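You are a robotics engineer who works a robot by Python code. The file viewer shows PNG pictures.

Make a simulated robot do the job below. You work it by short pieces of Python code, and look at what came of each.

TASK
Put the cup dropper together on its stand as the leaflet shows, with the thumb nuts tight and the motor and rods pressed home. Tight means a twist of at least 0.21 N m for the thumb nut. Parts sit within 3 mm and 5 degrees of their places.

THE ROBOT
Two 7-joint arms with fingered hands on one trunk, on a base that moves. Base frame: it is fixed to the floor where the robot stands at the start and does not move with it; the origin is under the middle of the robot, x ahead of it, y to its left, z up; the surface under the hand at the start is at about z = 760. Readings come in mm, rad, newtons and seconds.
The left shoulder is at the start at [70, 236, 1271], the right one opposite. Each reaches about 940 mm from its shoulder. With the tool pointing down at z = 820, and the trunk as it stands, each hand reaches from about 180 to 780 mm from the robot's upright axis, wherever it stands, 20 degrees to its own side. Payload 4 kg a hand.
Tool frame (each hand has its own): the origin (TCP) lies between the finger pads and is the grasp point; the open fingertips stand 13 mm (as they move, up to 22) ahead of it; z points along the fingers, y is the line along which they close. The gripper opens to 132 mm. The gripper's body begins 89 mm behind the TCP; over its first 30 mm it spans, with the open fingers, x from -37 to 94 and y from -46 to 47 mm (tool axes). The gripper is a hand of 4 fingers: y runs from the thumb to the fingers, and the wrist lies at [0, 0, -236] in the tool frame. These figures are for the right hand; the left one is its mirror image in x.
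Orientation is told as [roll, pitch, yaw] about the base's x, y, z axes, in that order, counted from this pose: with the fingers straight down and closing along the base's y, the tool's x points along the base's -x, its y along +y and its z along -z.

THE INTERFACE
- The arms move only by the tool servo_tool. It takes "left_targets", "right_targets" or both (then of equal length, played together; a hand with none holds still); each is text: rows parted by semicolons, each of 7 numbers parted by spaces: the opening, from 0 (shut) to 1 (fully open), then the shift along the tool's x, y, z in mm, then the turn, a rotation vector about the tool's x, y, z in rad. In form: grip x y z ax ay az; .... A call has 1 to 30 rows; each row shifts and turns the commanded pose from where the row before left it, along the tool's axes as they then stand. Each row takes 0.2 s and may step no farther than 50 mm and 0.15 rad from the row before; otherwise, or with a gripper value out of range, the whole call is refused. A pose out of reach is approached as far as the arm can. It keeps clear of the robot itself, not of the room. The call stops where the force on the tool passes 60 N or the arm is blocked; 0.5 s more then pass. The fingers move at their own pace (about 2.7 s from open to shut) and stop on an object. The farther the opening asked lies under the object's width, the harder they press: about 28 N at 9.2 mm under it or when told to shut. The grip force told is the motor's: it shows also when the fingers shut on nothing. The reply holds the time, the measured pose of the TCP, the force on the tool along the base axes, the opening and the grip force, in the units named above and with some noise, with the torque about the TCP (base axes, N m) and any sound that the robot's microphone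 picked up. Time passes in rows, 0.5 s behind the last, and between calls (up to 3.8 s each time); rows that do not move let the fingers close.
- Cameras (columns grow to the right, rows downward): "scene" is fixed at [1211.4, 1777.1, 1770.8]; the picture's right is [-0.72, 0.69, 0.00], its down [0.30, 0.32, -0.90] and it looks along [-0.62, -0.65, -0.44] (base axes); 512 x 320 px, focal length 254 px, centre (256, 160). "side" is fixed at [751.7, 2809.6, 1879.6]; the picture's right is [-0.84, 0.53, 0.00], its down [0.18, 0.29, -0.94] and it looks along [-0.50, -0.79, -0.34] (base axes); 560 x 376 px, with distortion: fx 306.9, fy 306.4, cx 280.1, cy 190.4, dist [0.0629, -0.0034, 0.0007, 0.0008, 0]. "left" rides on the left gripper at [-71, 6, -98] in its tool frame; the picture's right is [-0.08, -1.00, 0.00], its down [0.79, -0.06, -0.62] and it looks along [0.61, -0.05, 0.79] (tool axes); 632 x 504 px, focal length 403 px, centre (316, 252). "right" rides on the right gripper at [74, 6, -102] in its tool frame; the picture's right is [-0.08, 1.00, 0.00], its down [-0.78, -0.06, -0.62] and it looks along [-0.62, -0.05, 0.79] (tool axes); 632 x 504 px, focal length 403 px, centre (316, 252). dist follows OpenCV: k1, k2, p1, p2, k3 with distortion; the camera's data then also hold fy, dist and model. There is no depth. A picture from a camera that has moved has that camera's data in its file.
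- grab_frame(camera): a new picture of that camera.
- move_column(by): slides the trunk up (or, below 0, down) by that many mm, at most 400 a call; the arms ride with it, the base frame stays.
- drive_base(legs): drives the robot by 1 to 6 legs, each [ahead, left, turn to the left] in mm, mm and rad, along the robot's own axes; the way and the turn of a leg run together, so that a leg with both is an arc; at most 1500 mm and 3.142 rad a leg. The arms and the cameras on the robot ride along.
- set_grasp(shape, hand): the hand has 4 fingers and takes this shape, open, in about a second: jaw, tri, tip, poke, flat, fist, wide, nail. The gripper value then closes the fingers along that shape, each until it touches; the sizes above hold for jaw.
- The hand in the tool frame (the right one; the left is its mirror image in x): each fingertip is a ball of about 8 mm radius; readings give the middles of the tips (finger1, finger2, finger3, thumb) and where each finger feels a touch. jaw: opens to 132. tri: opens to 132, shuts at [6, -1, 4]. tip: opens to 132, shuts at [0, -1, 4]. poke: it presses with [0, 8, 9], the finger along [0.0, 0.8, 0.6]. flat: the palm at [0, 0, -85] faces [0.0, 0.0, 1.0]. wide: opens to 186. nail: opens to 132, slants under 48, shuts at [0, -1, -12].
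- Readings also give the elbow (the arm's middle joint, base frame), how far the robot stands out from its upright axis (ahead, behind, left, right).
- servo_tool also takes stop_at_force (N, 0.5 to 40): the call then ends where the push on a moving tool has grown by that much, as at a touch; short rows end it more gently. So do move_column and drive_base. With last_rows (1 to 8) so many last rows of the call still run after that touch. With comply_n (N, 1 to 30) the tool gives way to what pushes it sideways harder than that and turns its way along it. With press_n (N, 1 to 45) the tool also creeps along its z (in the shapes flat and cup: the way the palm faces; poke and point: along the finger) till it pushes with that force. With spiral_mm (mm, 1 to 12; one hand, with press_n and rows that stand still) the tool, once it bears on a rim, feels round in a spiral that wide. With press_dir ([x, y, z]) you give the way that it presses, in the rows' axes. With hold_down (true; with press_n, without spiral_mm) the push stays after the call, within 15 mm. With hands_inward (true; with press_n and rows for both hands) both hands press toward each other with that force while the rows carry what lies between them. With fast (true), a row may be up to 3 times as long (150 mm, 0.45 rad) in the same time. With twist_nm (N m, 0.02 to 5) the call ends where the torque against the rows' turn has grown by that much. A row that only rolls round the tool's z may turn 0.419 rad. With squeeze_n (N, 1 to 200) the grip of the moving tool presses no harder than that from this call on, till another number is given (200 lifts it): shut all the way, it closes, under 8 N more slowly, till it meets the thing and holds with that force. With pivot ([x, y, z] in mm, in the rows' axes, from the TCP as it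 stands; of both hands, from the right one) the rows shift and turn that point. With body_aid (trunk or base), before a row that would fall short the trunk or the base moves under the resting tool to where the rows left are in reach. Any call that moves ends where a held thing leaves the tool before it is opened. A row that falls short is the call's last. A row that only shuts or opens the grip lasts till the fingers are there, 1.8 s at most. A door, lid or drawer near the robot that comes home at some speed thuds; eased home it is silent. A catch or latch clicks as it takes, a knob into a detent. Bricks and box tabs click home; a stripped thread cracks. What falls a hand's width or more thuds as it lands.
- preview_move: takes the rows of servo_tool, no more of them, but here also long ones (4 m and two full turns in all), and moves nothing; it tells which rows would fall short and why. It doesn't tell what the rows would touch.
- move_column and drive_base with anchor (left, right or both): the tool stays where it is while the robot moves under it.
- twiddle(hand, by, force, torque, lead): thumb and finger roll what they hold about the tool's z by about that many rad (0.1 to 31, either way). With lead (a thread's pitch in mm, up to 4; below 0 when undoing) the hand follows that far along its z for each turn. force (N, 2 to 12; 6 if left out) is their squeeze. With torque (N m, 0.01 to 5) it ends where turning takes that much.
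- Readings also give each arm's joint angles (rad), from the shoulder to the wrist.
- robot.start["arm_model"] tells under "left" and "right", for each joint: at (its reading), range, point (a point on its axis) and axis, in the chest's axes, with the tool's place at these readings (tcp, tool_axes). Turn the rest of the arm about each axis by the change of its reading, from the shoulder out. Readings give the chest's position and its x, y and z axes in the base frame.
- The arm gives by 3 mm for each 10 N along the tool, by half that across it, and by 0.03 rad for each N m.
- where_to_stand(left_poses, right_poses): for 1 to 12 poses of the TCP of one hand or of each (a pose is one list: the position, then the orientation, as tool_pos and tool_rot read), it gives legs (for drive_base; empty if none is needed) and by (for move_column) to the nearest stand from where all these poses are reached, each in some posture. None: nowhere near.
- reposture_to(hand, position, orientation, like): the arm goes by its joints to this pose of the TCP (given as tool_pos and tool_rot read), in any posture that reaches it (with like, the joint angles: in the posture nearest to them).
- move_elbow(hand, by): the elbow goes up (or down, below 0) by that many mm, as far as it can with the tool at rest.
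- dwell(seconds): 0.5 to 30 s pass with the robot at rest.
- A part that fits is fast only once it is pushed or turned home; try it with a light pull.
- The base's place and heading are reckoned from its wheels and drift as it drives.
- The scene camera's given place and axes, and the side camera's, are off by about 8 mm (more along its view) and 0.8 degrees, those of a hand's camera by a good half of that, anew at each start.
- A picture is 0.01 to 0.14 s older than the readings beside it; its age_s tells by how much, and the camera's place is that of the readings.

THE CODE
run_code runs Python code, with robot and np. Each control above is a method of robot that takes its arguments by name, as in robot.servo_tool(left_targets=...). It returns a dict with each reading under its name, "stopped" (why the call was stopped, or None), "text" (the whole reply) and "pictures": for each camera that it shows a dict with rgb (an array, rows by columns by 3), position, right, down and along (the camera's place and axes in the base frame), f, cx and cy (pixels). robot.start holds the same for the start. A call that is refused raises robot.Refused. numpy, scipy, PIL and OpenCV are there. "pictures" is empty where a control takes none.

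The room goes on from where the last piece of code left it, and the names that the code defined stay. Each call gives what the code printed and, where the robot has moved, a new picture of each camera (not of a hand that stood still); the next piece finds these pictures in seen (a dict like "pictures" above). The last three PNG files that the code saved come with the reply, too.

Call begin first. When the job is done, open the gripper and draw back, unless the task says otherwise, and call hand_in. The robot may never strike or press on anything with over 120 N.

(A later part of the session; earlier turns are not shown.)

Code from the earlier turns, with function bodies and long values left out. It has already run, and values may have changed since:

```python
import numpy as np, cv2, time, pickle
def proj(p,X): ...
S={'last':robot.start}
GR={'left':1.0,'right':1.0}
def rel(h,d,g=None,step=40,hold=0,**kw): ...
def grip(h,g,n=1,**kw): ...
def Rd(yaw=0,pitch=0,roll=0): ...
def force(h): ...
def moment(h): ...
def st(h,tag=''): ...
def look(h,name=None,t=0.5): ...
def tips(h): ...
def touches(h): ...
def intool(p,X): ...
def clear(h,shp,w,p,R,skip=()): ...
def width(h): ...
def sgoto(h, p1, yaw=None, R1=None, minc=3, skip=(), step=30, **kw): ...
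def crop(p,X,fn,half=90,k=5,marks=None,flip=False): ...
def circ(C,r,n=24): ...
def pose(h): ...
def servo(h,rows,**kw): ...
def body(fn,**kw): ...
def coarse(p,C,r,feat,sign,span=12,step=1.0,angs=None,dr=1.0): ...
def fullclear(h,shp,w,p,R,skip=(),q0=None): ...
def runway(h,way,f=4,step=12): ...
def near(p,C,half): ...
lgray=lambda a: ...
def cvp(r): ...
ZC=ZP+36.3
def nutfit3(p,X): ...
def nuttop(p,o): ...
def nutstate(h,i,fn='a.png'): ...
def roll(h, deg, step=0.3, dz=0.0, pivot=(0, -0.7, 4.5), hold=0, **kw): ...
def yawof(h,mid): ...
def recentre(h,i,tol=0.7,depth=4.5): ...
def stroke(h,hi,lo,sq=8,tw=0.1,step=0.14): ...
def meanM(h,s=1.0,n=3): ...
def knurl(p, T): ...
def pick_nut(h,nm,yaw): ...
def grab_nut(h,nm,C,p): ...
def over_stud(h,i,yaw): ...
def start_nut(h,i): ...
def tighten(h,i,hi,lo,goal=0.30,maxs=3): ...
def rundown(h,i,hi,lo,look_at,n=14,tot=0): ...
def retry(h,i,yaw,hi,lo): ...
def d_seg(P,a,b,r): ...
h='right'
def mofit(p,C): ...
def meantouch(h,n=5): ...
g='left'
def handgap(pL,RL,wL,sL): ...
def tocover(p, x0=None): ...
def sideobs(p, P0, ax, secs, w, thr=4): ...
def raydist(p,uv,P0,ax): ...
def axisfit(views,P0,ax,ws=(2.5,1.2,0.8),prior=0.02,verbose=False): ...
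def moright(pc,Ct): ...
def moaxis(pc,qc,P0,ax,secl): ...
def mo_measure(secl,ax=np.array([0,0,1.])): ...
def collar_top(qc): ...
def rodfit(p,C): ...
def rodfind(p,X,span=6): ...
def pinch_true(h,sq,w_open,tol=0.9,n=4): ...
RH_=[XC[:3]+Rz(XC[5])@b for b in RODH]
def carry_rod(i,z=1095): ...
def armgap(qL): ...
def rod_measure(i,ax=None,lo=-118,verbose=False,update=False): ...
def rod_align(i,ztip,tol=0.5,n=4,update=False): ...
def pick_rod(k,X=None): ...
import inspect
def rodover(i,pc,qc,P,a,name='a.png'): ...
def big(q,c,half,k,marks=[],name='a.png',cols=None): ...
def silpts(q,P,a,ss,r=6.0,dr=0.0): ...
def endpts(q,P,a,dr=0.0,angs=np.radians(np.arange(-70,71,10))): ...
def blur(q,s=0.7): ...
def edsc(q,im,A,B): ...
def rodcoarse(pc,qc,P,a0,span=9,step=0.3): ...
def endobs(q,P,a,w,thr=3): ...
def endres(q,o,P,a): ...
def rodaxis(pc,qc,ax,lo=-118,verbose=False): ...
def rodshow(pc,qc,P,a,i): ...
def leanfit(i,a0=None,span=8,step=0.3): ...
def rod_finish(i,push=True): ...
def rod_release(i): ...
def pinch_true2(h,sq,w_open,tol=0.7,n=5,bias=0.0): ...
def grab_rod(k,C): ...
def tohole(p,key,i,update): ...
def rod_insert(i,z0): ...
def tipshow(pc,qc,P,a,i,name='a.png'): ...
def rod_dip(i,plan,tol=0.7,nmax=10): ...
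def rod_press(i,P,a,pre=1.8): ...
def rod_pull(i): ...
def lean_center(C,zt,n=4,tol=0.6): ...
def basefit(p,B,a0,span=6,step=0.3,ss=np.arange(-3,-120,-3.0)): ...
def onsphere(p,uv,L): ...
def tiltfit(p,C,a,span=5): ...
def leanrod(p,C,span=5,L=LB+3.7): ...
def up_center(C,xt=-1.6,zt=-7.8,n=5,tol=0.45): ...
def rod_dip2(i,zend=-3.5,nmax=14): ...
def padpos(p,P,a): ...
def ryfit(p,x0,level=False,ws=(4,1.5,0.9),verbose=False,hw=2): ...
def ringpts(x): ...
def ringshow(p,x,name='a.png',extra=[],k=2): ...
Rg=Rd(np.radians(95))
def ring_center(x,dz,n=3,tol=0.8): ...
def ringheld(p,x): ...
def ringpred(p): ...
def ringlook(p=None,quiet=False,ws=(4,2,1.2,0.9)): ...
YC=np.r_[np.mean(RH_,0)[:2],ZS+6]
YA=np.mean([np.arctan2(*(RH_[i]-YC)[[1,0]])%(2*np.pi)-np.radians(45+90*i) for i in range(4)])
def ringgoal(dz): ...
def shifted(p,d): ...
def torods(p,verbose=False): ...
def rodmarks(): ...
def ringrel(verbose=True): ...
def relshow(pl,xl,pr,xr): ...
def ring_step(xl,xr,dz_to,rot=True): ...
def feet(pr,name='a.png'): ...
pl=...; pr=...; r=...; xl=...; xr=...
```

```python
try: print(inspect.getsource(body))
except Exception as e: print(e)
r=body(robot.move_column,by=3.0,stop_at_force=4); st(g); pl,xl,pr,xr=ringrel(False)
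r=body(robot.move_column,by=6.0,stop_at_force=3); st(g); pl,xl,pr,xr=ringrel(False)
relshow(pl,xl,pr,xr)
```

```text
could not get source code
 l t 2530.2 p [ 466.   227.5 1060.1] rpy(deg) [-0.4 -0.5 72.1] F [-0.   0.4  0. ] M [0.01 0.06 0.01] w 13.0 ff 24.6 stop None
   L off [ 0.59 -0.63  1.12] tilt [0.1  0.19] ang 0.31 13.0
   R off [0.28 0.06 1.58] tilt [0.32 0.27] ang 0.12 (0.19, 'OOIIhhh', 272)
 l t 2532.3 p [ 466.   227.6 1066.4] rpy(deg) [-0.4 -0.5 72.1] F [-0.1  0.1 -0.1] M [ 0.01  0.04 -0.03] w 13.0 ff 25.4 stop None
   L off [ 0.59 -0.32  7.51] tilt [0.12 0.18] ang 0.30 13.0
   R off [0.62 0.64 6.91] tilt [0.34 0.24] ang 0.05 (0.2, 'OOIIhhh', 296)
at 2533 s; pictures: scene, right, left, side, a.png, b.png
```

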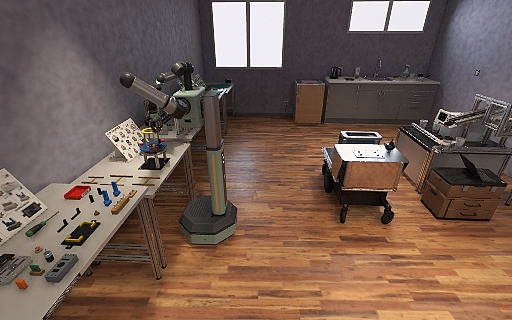

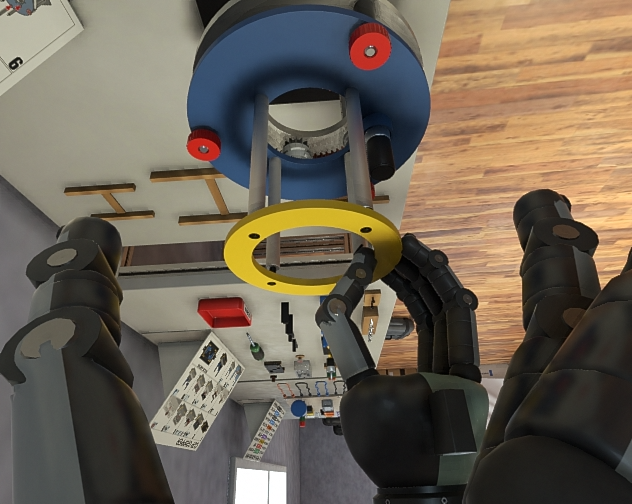

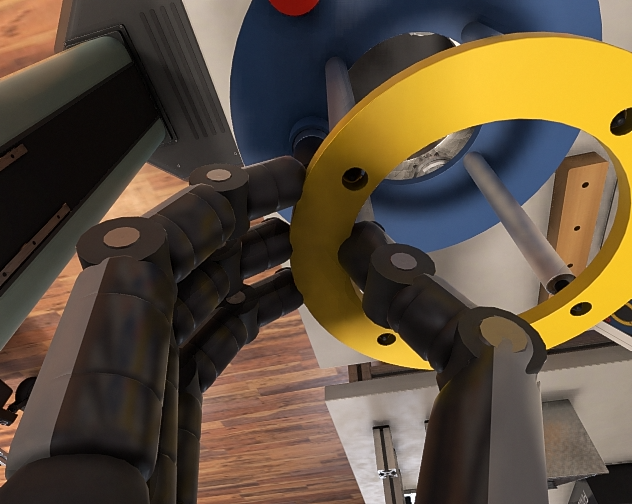

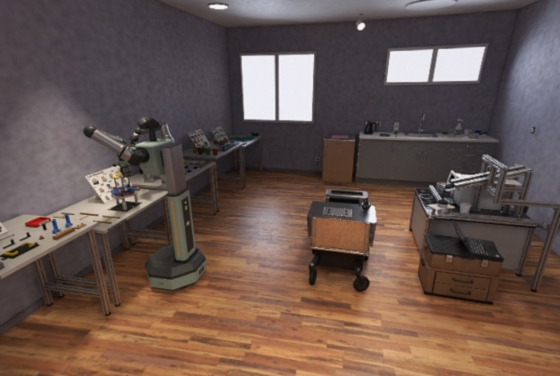

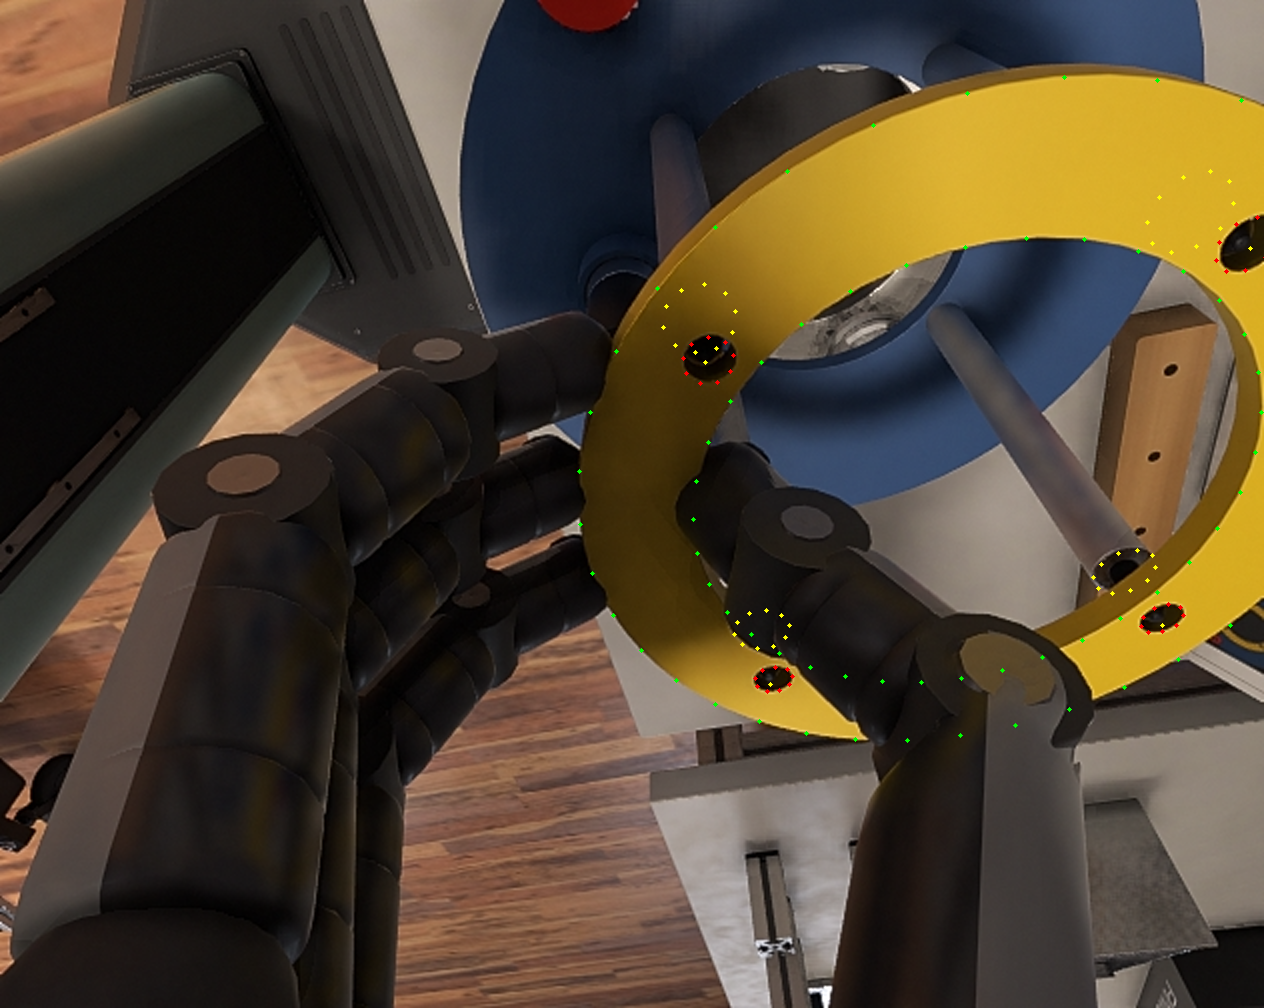

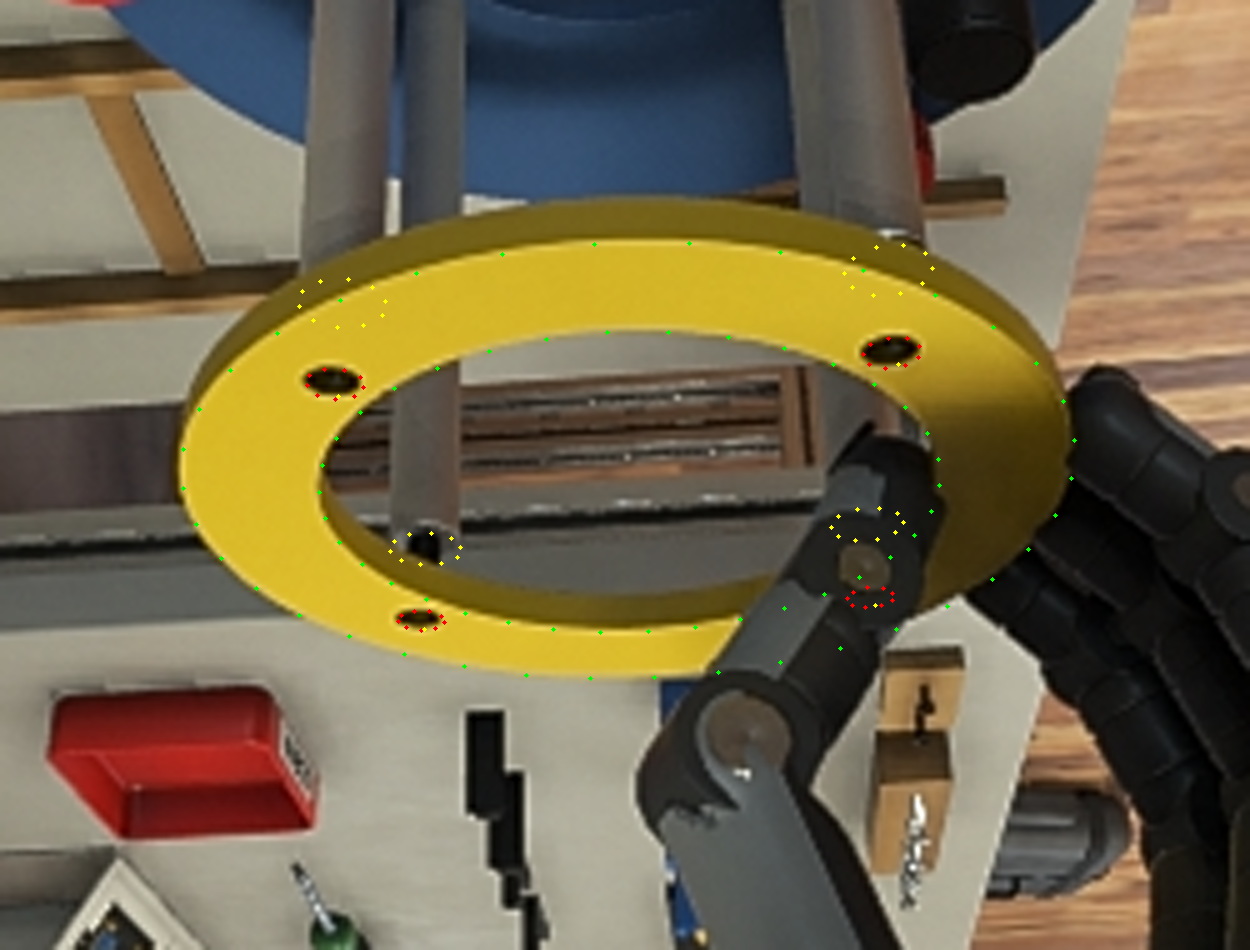

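```python
r=body(robot.move_column,by=18.0,stop_at_force=3); st(g); pl,xl,pr,xr=ringrel(True); relshow(pl,xl,pr,xr)
t,R=pose(g)
r=runway(g,[(np.array([t[0],t[1],1125.]),R)],f=None,step=8); p,x=ringlook()
r=body(robot.move_column,by=-25.0); st(g); st(h)
r=runway(g,[(np.array([520,470,1110.]),Rd(np.radians(85)))],f=None,step=12); p,x=ringlook()
r=runway(g,[(np.array([520,500,930.]),Rg),(np.array([431.7,500,830.]),Rg),(np.array([431.7,500,788.]),Rg)],f=None,step=10); p,x=ringlook()
```

```text
l t 2535.2 p [ 466.8  227.8 1084.9] rpy(deg) [-0.4 -0.5 72.1] F [-0.3 -0.  -0.6] M [ 0.05  0.06 -0.02] w 13.0 ff 24.9 stop None
    cover shift [-0.22 -0.63  0.6 ] (0.14, 'OII', 120) rods [-0.05 -0.13  0.  ] [(51, 0.01), (16, 0.12), (80, 0.01)]
    cover shift [ 0.06 -3.17  2.22] (0.27, 'OOII', 153) rods [0.24 1.66 0.  ] [(37, -0.12), (17, 0.01), (64, 0.01), (84, 0.08)]
   L off [ 0.76 -0.38 25.99] tilt [0.31 0.05] ang 0.13 13.0
   R off [ 0.8   0.53 27.16] tilt [0.52 0.22] ang -0.03 (0.18, 'OOIIhhh', 301)
 l t 2537.7 p [ 465.7  227.4 1125.3] rpy(deg) [-0.5 -0.5 72.1] F [ 0.5  0.6 -0.9] M [ 0.01 -0.03 -0.01] w 13.0 ff 25.1 stop None
   C [ 522.45  212.4  1124.72] tilt [0.39 0.1 ] ang -0.35  (0.16, 'OOIIh', 185) in tool [ -3.18 -58.57   1.04] w 13.0
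 l t 2539.2 p [ 464.9  227.1 1101.7] rpy(deg) [-0.5 -0.5 72.1] F [-0.1  0.1 -1.5] M [-0.02  0.03 -0.04] w 13.0 ff 25.7 stop None
 r t 2539.2 p [ 514.9   58.7 1134.3] rpy(deg) [  0.2 -22.4  90. ] F [-0.6  0.1 -0.4] M [0.03 0.01 0.01] w 131.9 ff 0.2 stop None
 l t 2543.9 p [ 520.   472.3 1110.2] rpy(deg) [-0.3 -0.3 85.1] F [-0.6 -0.5 -1. ] M [0.04 0.06 0.02] w 12.8 ff 24.8 stop None
   C [ 578.76  470.58 1109.92] tilt [-0.09 -0.02] ang 12.34  (0.13, 'OOIIhh', 234) in tool [ -3.17 -58.62   0.55] w 12.8
 l t 2553.5 p [432.1 496.3 787.1] rpy(deg) [ 0.2  0.1 95.1] F [-0.2  0.8  0.5] M [-0.02  0.03 -0.03] w 12.7 ff 24.8 stop None
   C [489.95 504.23 786.  ] tilt [-0.56  0.28] ang 22.51  (0.17, 'OOIIhh', 239) in tool [ -3.15 -58.64   0.71] w 12.7
at 2554 s; pictures: scene, right, left, side, a.png, b.png
```

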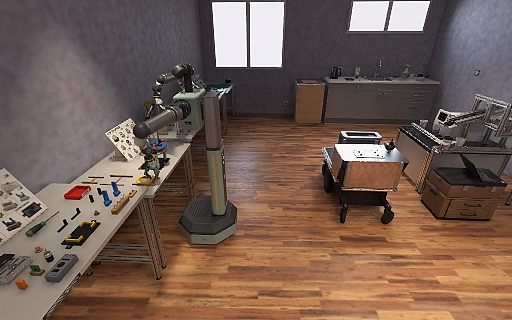

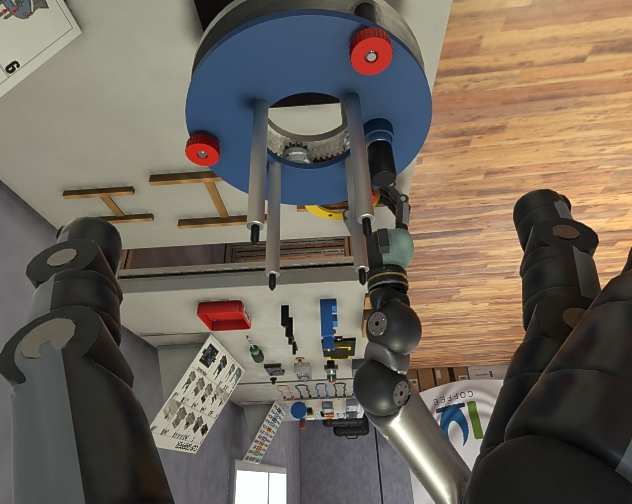

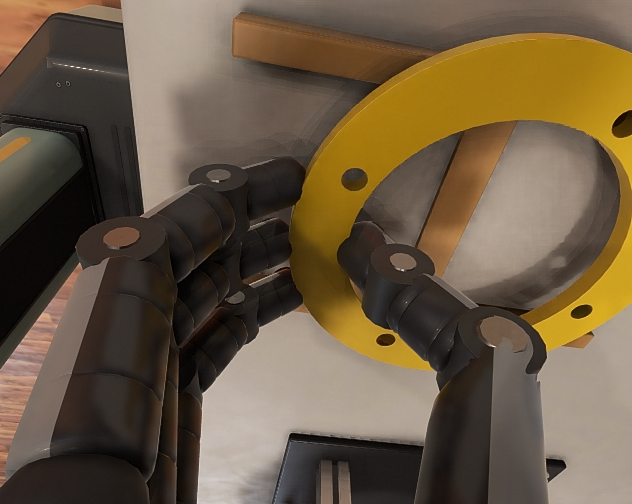

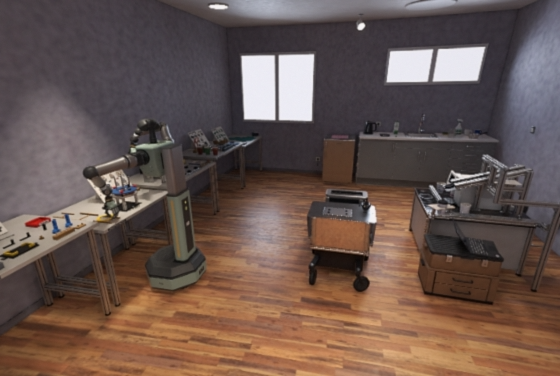

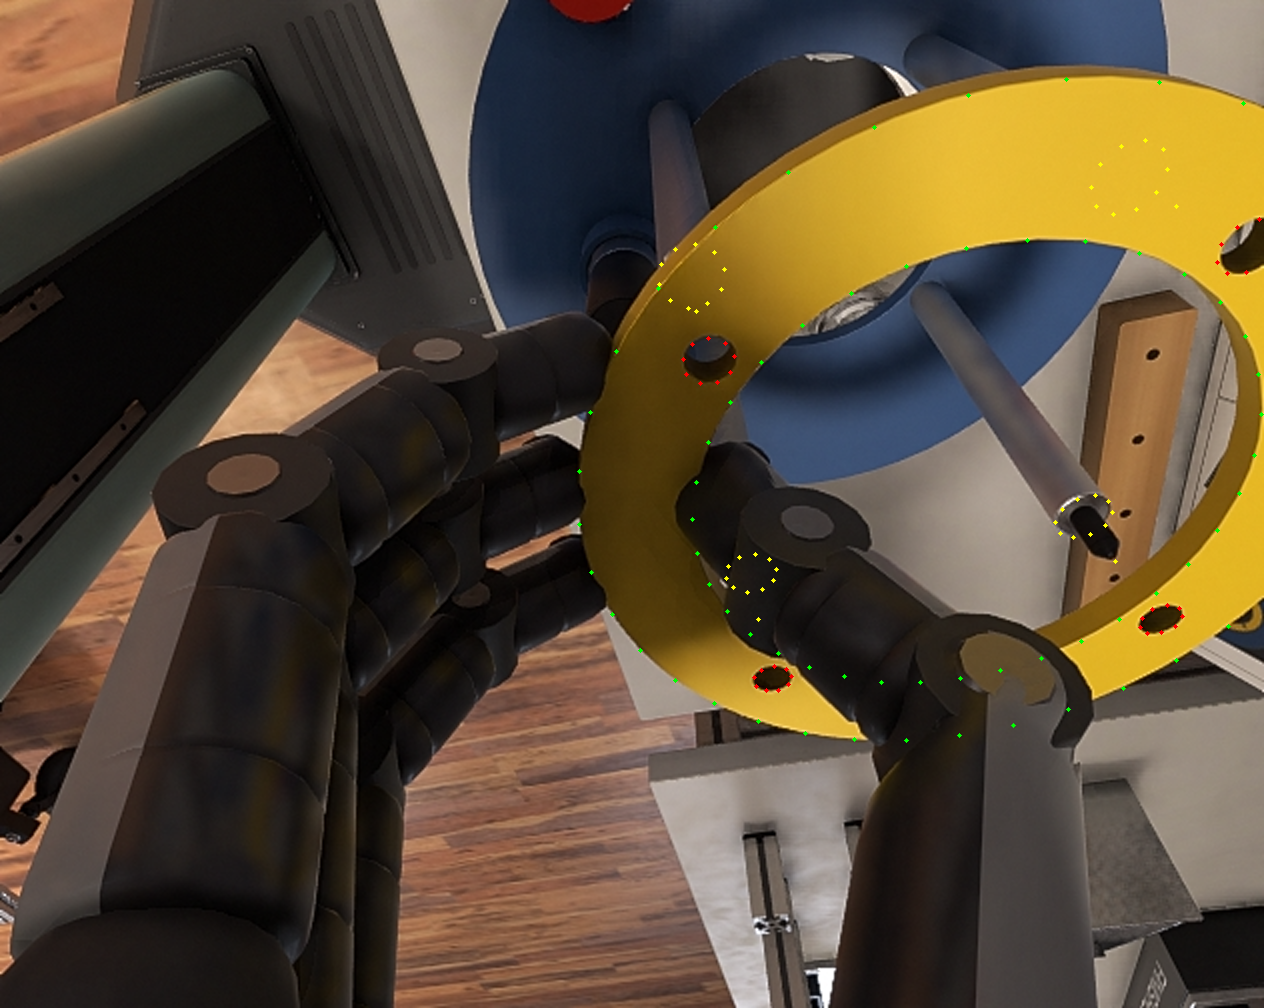

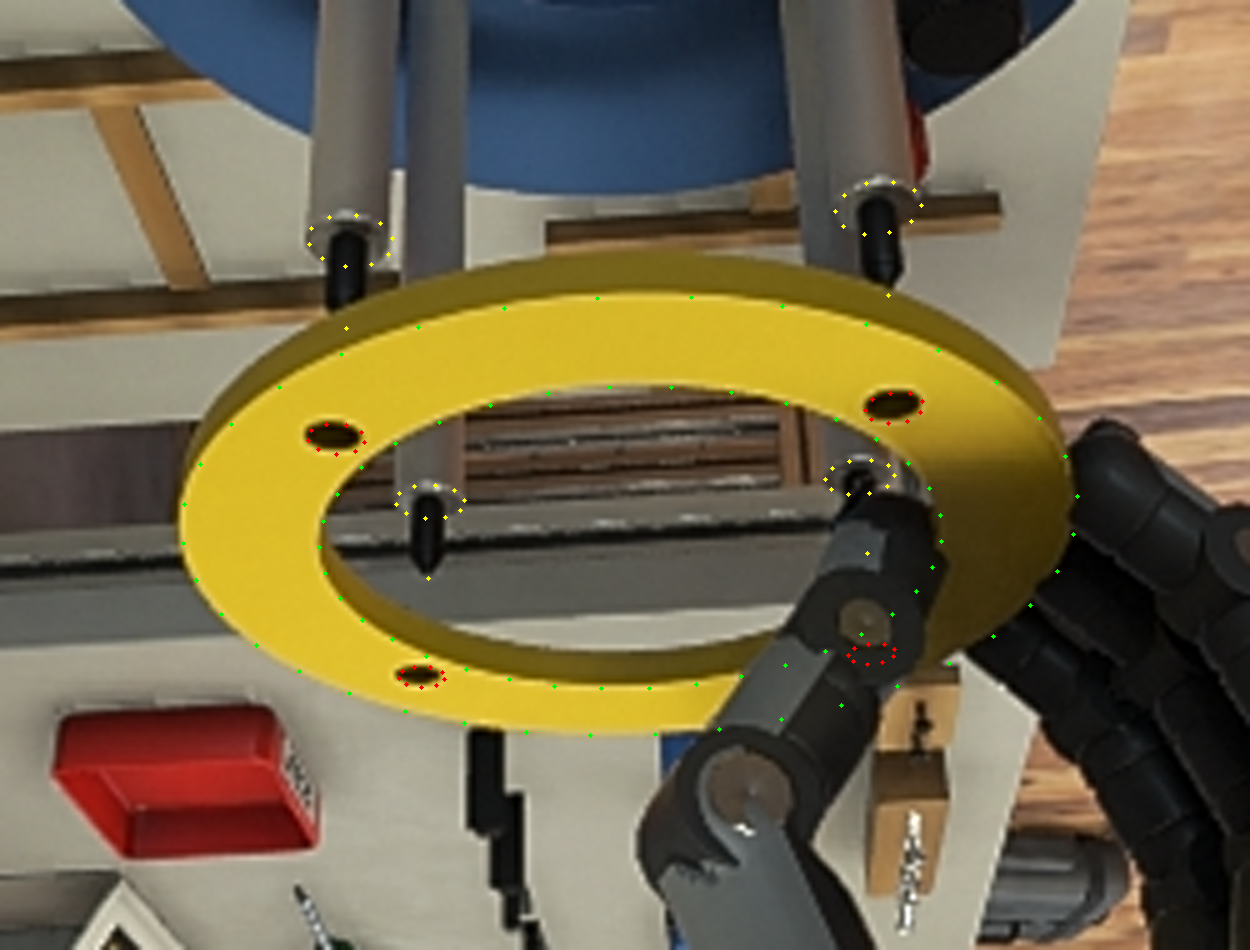

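```python
for i in range(4):
    print(i,[(yw,int(min(clear(h,s_,22,np.r_[RH_[i][:2],1041+dz],Rd(np.radians(yw)),skip=('prod%d'%i,))[0][0] for dz in (0,12,25) for s_ in ('tip','tip+')))) for yw in range(30,181,15)])
for i,yw in ((3,135),(0,45),(1,70),(2,110)):
    print(i,fullclear(h,'tip',22,np.r_[RH_[i][:2],1043],Rd(np.radians(yw)),skip=('prod%d'%i,)))
```

```text
0 [(30, 26), (45, 16), (60, -2), (75, -12), (90, 5), (105, -14), (120, -11), (135, 7), (150, -10), (165, -12), (180, 5)]
1 [(30, 26), (45, 36), (60, 25), (75, 16), (90, 13), (105, 17), (120, 26), (135, 16), (150, -2), (165, -12), (180, 5)]
2 [(30, -1), (45, 17), (60, 25), (75, 16), (90, 13), (105, 17), (120, 26), (135, 36), (150, 25), (165, 16), (180, 13)]
3 [(30, -11), (45, 7), (60, -10), (75, -12), (90, 5), (105, -14), (120, -1), (135, 17), (150, 25), (165, 16), (180, 13)]
3 ((29.6, 'prod2'), (174.5, 'prod3'), np.float64(0.0), np.float64(0.41))
0 ((28.6, 'prod1'), (174.5, 'prod0'), np.float64(0.0), np.float64(0.31))
1 ((20.2, 'prod0'), (174.5, 'prod1'), np.float64(0.0), np.float64(0.32))
2 ((20.7, 'prod3'), (174.5, 'prod2'), np.float64(0.0), np.float64(0.37))
at 2554 s; pictures: none, as the robot has not moved
```

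```python
def rod_seen(i):
    q=tocover(look(h)); X=np.r_[RH_[i][:2],1054.39]
    C,sc=coarse(q,X,3.0,lgray,1,span=3,step=0.4,angs=near(q,X,85),dr=0.7); C,e=rodfit(q,C); c=intool(q,C)
    print('  top',(C-X).round(2),e,'tool',c,q['cv'][1:]); return q,C,c,e
def to_rod(i,yaw):
    t,R=pose(h)
    if t[2]<1115: raise RuntimeError('low')
    sgoto(h,[*RH_[i][:2],1125],yaw,step=20); sgoto(h,[*RH_[i][:2],1088],yaw,step=10)
    q,C,c,e=rod_seen(i); assert e[0]<0.22 and e[1]>28; t,R=pose(h)
    rel(h,R@[c[0]-0.55,c[1]+0.3,0],step=2,hold=1); r=rel(h,[0,0,-(c[2]+10.3)],step=4,stop_at_force=2); assert not r['stopped']
    for it in range(6):
        q,C,c,e=rod_seen(i); d=c-[0.55,-0.3,-10.3]; assert e[0]<0.22 and e[1]>28
        if abs(d[0])<0.45 and abs(d[1])<0.9 and abs(d[2])<1.3: break
        rel(h,R@(d*[0.8,0.8,0.8]),step=2,hold=1)
    crop(q,C,'a.png',half=80,k=6,marks=np.vstack([circ(C,3,8),circ(C,6,12)]))
def press_rod(i):
    grip(h,0.0,4,squeeze_n=10); (t1,t2),b=meantouch(h,2); print('  pinch',t1,t2,width(h),force(h))
    if abs(t1[0]+t2[0])/2>1.3: print('  off centre'); return False
    ok=False
    for k in range(10):
        r=rel(h,[0,0,-0.5],step=0.5,hold=3); F=force(h); tc=touches(h); print('  ',k,F,width(h),r['stopped'])
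        if 'snap' in r['text']: ok=True; break
        if r['stopped'] or F[2]>7 or not tc: break
    return ok
def leave_rod(i):
    grip(h,22/132,4); r=rel(h,[0,0,48],step=6,stop_at_force=2); assert not r['stopped']
    t,R=pose(h); sgoto(h,[t[0],t[1],1125],R1=R,step=15,minc=0)
sgoto(h,[522,70,1135],R1=Rd(np.pi/2),step=20); grip(h,22/132,12)
to_rod(3,150); ok=press_rod(3); print(ok)
if ok: print(rod_pull(3)); leave_rod(3)
```

```text
top [ 1.15 -1.18  0.  ] (np.float64(0.12), 37, np.float64(5.82)) tool [ 2.59  0.44 33.61] (0.18, 'OII', 177)
  top [ 0.66 -0.74  0.  ] (np.float64(0.11), 37, np.float64(5.92)) tool [-0.17 -0.25 -8.87] (0.21, 'OOII', 159)
  top [ 0.91 -0.91  0.  ] (np.float64(0.11), 37, np.float64(5.93)) tool [  0.12  -1.4  -10.71] (0.25, 'OOII', 174)
  top [ 0.93 -0.95  0.  ] (np.float64(0.06), 37, np.float64(5.91)) tool [ -0.91  -0.71 -10.4 ] (0.27, 'OOII', 172)
  top [ 0.72 -0.74  0.  ] (np.float64(0.08), 37, np.float64(5.85)) tool [ 1.28 -0.2  -9.36] (0.21, 'OOII', 163)
  top [ 0.73 -0.72  0.  ] (np.float64(0.09), 37, np.float64(5.85)) tool [ 0.83  0.24 -9.87] (0.23, 'OOII', 157)
  pinch [0.1, 4.2, 4.8] [0.1, -7.8, 2.3] 7.0 [-0.15  0.28  0.1 ]
   0 [ 0.36 -0.35  1.4 ] 7.0 None
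   1 [-0.77 -0.51  1.8 ] 7.0 None
   2 [-1.11 -0.87  1.8 ] 7.0 None
  [msg] heard: snap
   3 [-0.2  -0.64  2.5 ] 6.9 None
True
  pull [-1.04 -0.94 -3.7 ] 3 [None, [0.5, 4.3, 4.1], None, [0.2, -6.8, 1.7]] 6.3
True
at 2590 s; pictures: scene, right, left, side, a.png
```

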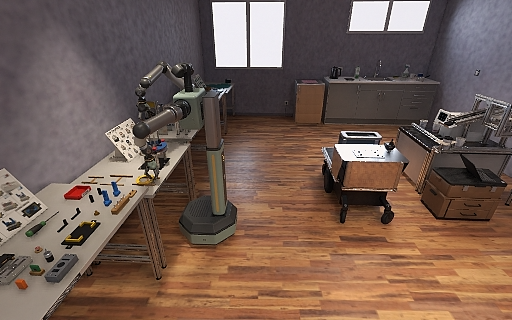

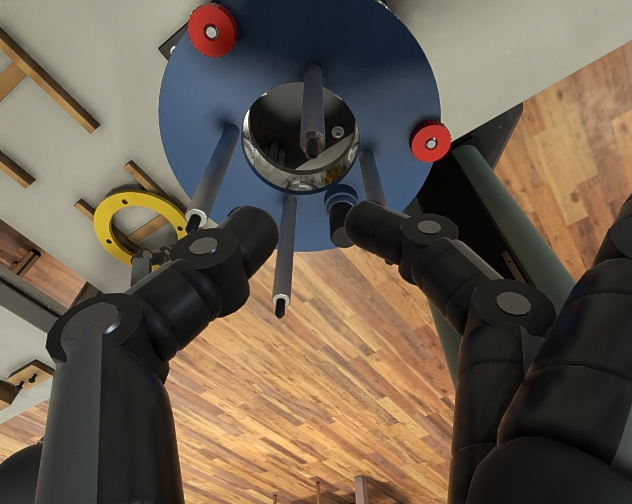

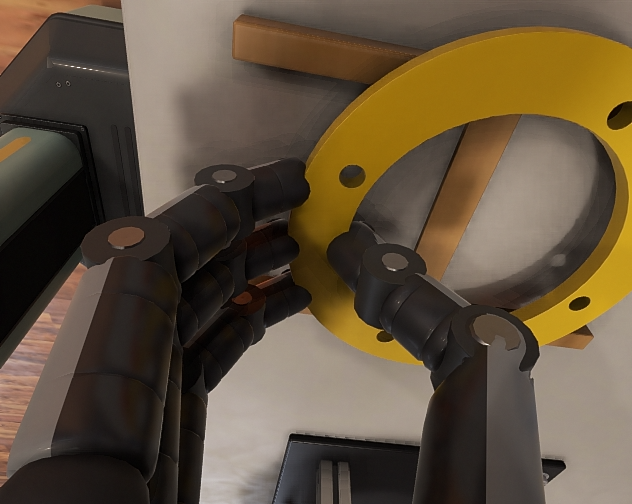

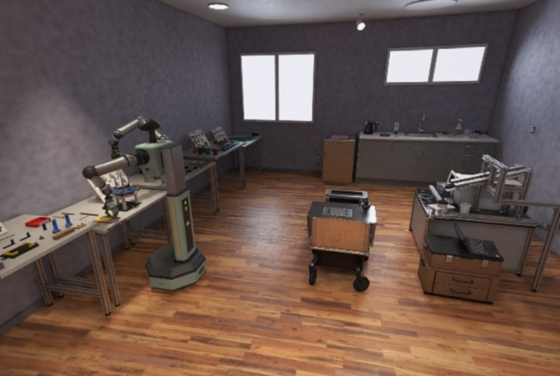

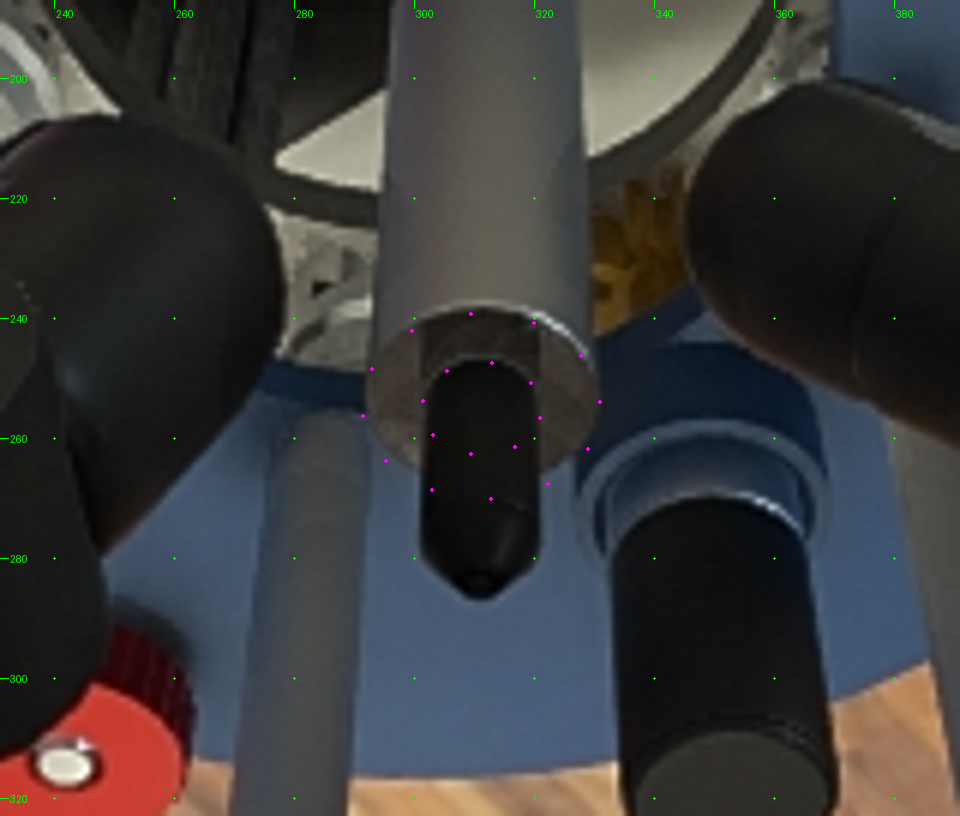

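```python
st(g); print(touches(g),tips(g).tolist()); p,x=ringlook(ws=(8,5,3,1.5,0.9)); ringshow(p,x)
```

```text
l t 2590.2 p [431.6 495.5 786.8] rpy(deg) [ 0.2  0.1 95.1] F [0.3 0.2 0.1] M [-0.03  0.01  0.03] w 9.6 ff 17.8 stop None
[[-21.9, 5.1, 3.9], [-0.1, 6.7, 4.2], [21.7, 2.6, 4.5], [0.3, -12.3, 2.0]] [[-22.9, 8.3, 6.1], [0.3, 10.8, 4.6], [22.4, 5.0, 3.5], [0.4, -15.2, 3.1]]
   C [489.16 505.01 784.22] tilt [-0.59  1.44] ang 23.15  (0.17, 'OOIIhh', 242) in tool [ -4.31 -58.17   2.34] w 9.6
at 2591 s; pictures: scene, side, a.png
```

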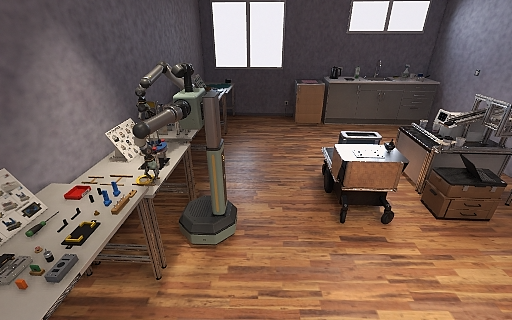

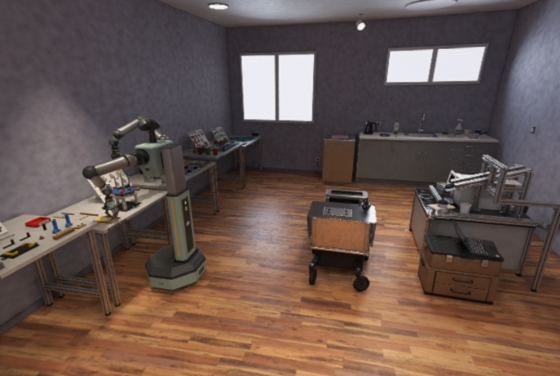

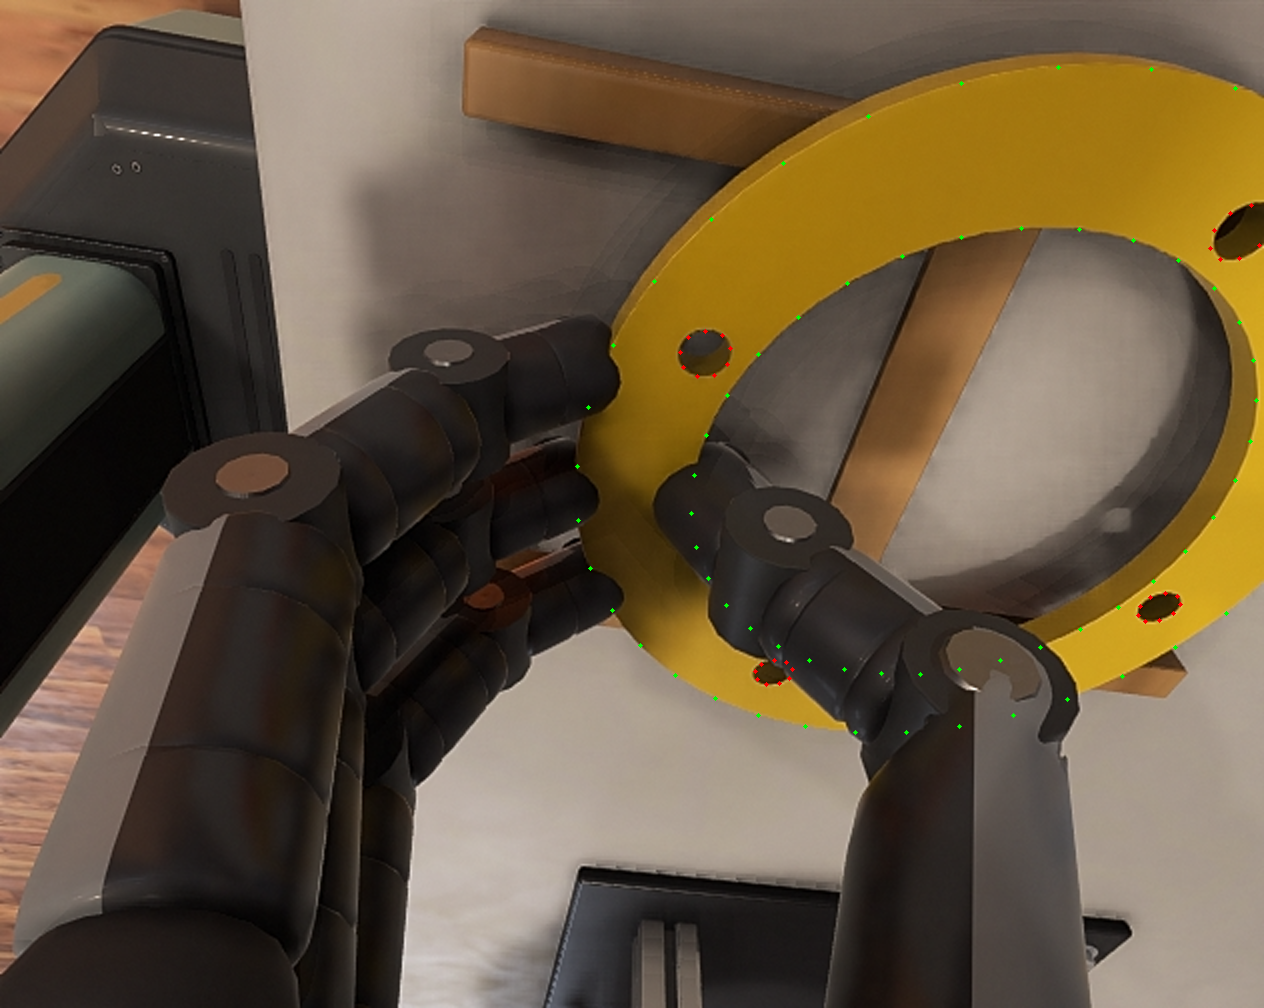

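```python
r=rel(g,[-1.0,1.0,0],hold=1)
r=rel(g,[0,0,-9],step=0.8,stop_at_force=1.5); st(g); p,x=ringlook()
grip(g,42/132,5); p=look(g); rr=ryfit(p,np.r_[x[:2],778.6,0,0,x[5]],level=True,ws=(4,2,1.2,0.9)); print(cvp(rr)); XY0=rr[0].copy()
r=rel(g,[0,0,30],step=5,stop_at_force=3); st(g)
to_rod(2,135); ok=press_rod(2); print(ok)
if ok: print(rod_pull(2)); leave_rod(2)
```

```text
STOP: stopped in row 12 (left hand): the force on the tool changed by as muc
 l t 2594.6 p [430.9 497.4 778.6] rpy(deg) [ 0.1  0.1 95.1] F [-0.2 -1.2  1. ] M [ 0.01  0.01 -0.03] w 10.0 ff 17.6 stop stopped in row 12 (left hand): the force on the tool changed by as much as was asked; the commanded pose now lies on the row's line, as far along as the tool got
   C [488.33 506.85 777.88] tilt [-0.27 -0.22] ang 23.19  (0.16, 'OOIIhh', 237) in tool [ -4.31 -58.09   0.57] w 10.0
C [488.25 507.09 778.69] tilt [ 0. -0.] ang 23.04  (0.12, 'OOIIhhh', 252)
 l t 2599.6 p [429.9 497.6 808.5] rpy(deg) [ 0.1  0.1 95.1] F [-0.1 -0.9  0.4] M [-0.01 -0.    0.  ] w 42.5 ff 0.1 stop None
  top [ 1.09 -0.98  0.  ] (np.float64(0.12), 37, np.float64(5.78)) tool [ 0.24 -0.62 33.22] (0.27, 'OII', 196)
  top [ 1.39 -1.78  0.  ] (np.float64(0.1), 37, np.float64(5.72)) tool [  0.38   0.68 -10.23] (0.22, 'OII', 174)
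  top [ 1.33 -1.03  0.  ] (np.float64(0.1), 37, np.float64(5.75)) tool [  0.65   0.08 -10.42] (0.28, 'OII', 189)
  pinch [-1.0, 5.8, 4.8] [-1.0, -5.8, 3.2] 8.9 [0.28 0.29 0.  ]
   0 [-0.5   0.06  0.  ] 8.9 None
   1 [-0.7 -0.3  0. ] 8.9 None
   2 [0.4  1.14 0.6 ] 8.9 None
   3 [ 0.29 -0.14 -0.6 ] 8.9 None
   4 [-0.14  0.14  0.2 ] 8.9 None
   5 [-0.    0.14  2.3 ] 9.0 None
   6 [-0.2  -0.64  1.9 ] 9.0 None
  [msg] heard: snap
   7 [ 1.56 -0.11  4.1 ] 9.2 None
True
  pull [ 2.07 -1.02 -3.2 ] 7 [None, [-1.0, 4.4, 5.3], None, [-1.6, -7.1, 3.3]] 7.6
True
at 2631 s; pictures: scene, right, left, side, a.png
```

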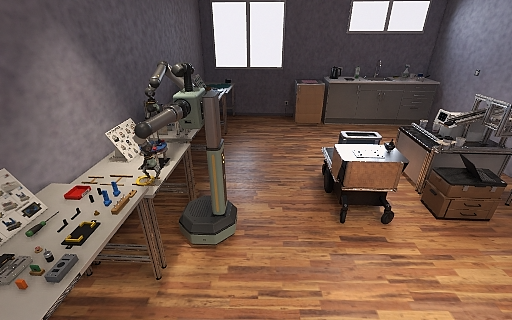

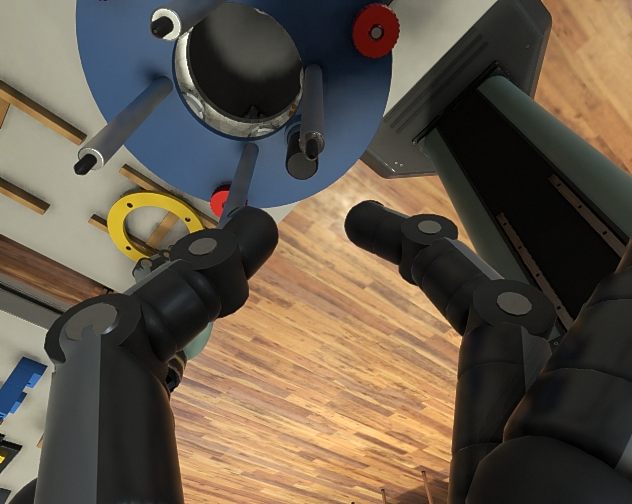

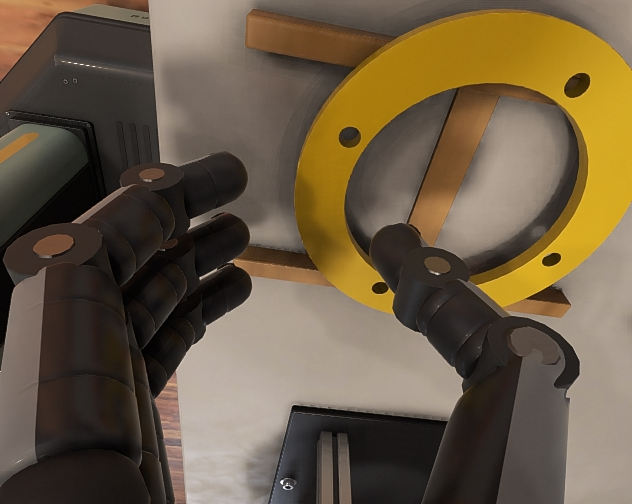

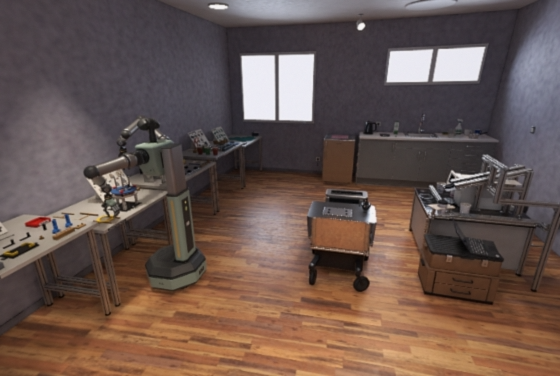

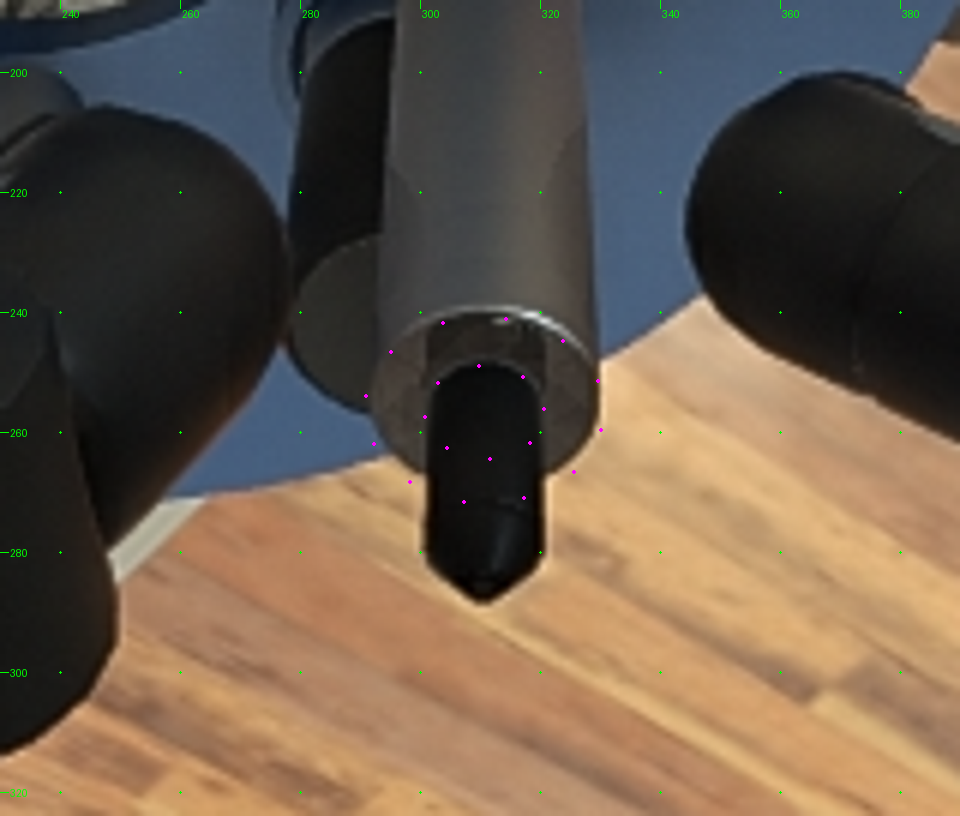

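```python
to_rod(1,45); ok=press_rod(1); print(ok)
if ok:
    ok=rod_pull(1); print(ok); leave_rod(1)
    to_rod(0,30); ok=press_rod(0); print(ok)
    if ok: print(rod_pull(0)); leave_rod(0)
```

```text
top [-0.32 -0.14  0.  ] (np.float64(0.12), 37, np.float64(5.82)) tool [-0.89 -0.59 35.03] (0.19, 'OII', 160)
  top [-1.84 -1.29  0.  ] (np.float64(0.08), 37, np.float64(5.72)) tool [  1.66   1.25 -11.  ] (0.17, 'OII', 138)
  top [-1.84 -1.19  0.  ] (np.float64(0.12), 37, np.float64(5.73)) tool [  0.35   0.14 -10.11] (0.16, 'OII', 135)
  pinch [-2.5, 3.9, 7.2] [-1.2, -6.5, 3.2] 6.0 [-0.23  0.63  0.6 ]
  off centre
False
at 2644 s; pictures: scene, right, side, a.png
```

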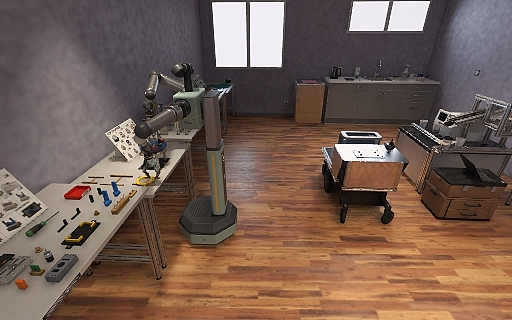

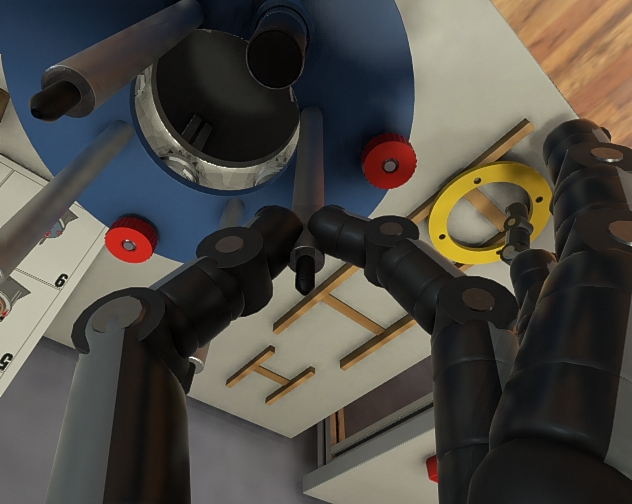

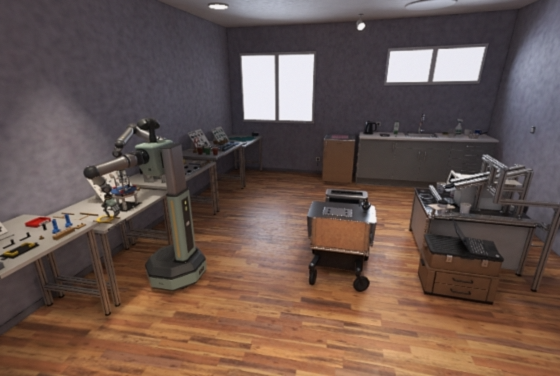

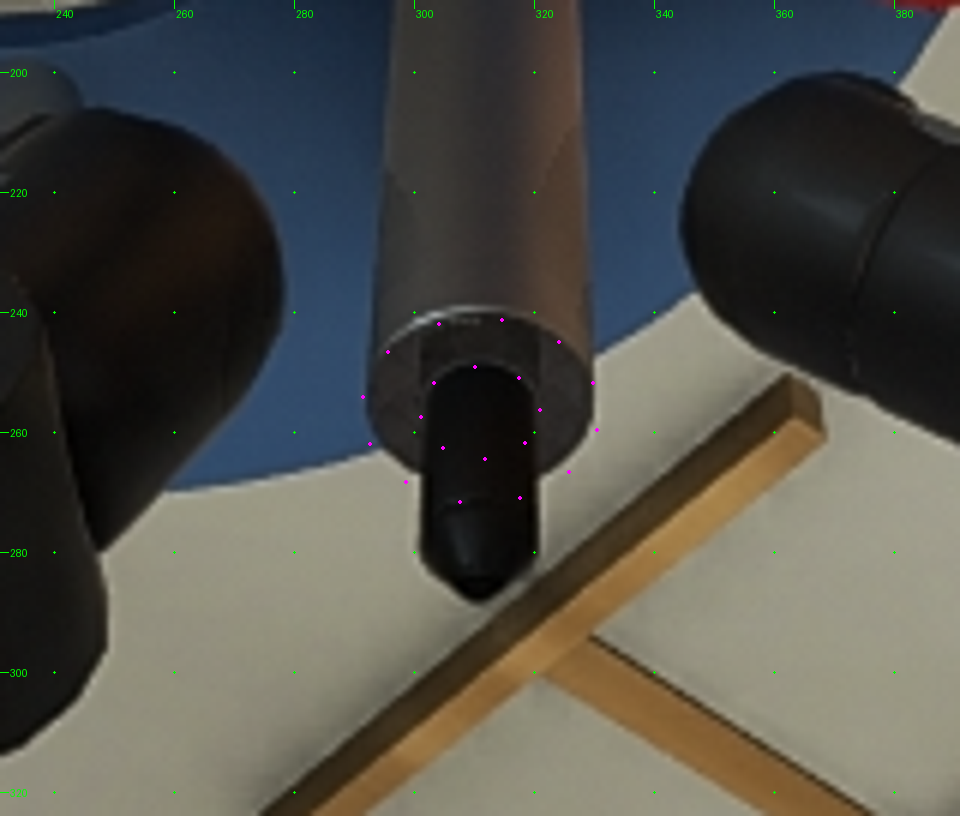

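```python
def rod_seen(i):
    q=tocover(look(h)); X=np.r_[RH_[i][:2],1053.0]
    C,sc=coarse(q,X,3.0,lgray,1,span=4,step=0.4,angs=near(q,X,85),dr=0.7); C,e=rodfit(q,C)
    k=np.clip(5.92/e[2],0.975,1.025) if np.linalg.norm(C-q['position'])<135 else 1.0
    C=q['position']+(C-q['position'])*(1+(k-1)*0.8); c=intool(q,C)
    print('  top',(C-X).round(2),e,'tool',c,q['cv'][1:]); return q,C,c,e
def center_rod(i,xt=0.2):
    for it in range(6):
        q,C,c,e=rod_seen(i); d=c-[xt,-0.3,-9.5]; assert e[0]<0.22 and e[1]>28; t,R=pose(h)
        if abs(d[0])<0.5 and abs(d[1])<0.9 and abs(d[2])<2.0: break
        rel(h,R@(d*[0.8,0.8,0.6]),step=2,hold=1)
    crop(q,C,'a.png',half=80,k=6,marks=np.vstack([circ(C,3,8),circ(C,6,12)]))
grip(h,22/132,4); center_rod(1); ok=press_rod(1); print(ok)
if ok: ok=rod_pull(1); print(ok); leave_rod(1)
```

```text
top [ 0.37 -0.05 -1.72] (np.float64(0.07), 37, np.float64(5.79)) tool [-1.74 -0.56 -7.46] (0.14, 'OII', 132)
  top [ 0.21 -0.2  -1.43] (np.float64(0.13), 37, np.float64(5.81)) tool [-1.33 -0.44 -8.74] (0.13, 'OII', 128)
  top [ 0.27 -0.1  -1.56] (np.float64(0.11), 37, np.float64(5.8)) tool [-0.32  0.39 -8.95] (0.14, 'OII', 130)
  top [ 0.36 -0.06 -1.68] (np.float64(0.1), 37, np.float64(5.79)) tool [ 0.58 -0.3  -9.84] (0.13, 'OII', 128)
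  pinch [3.1, 5.3, 9.4] [1.1, -6.6, 2.8] 4.7 [-0.64  0.34 -0.5 ]
  off centre
False
at 2653 s; pictures: scene, side, a.png
```

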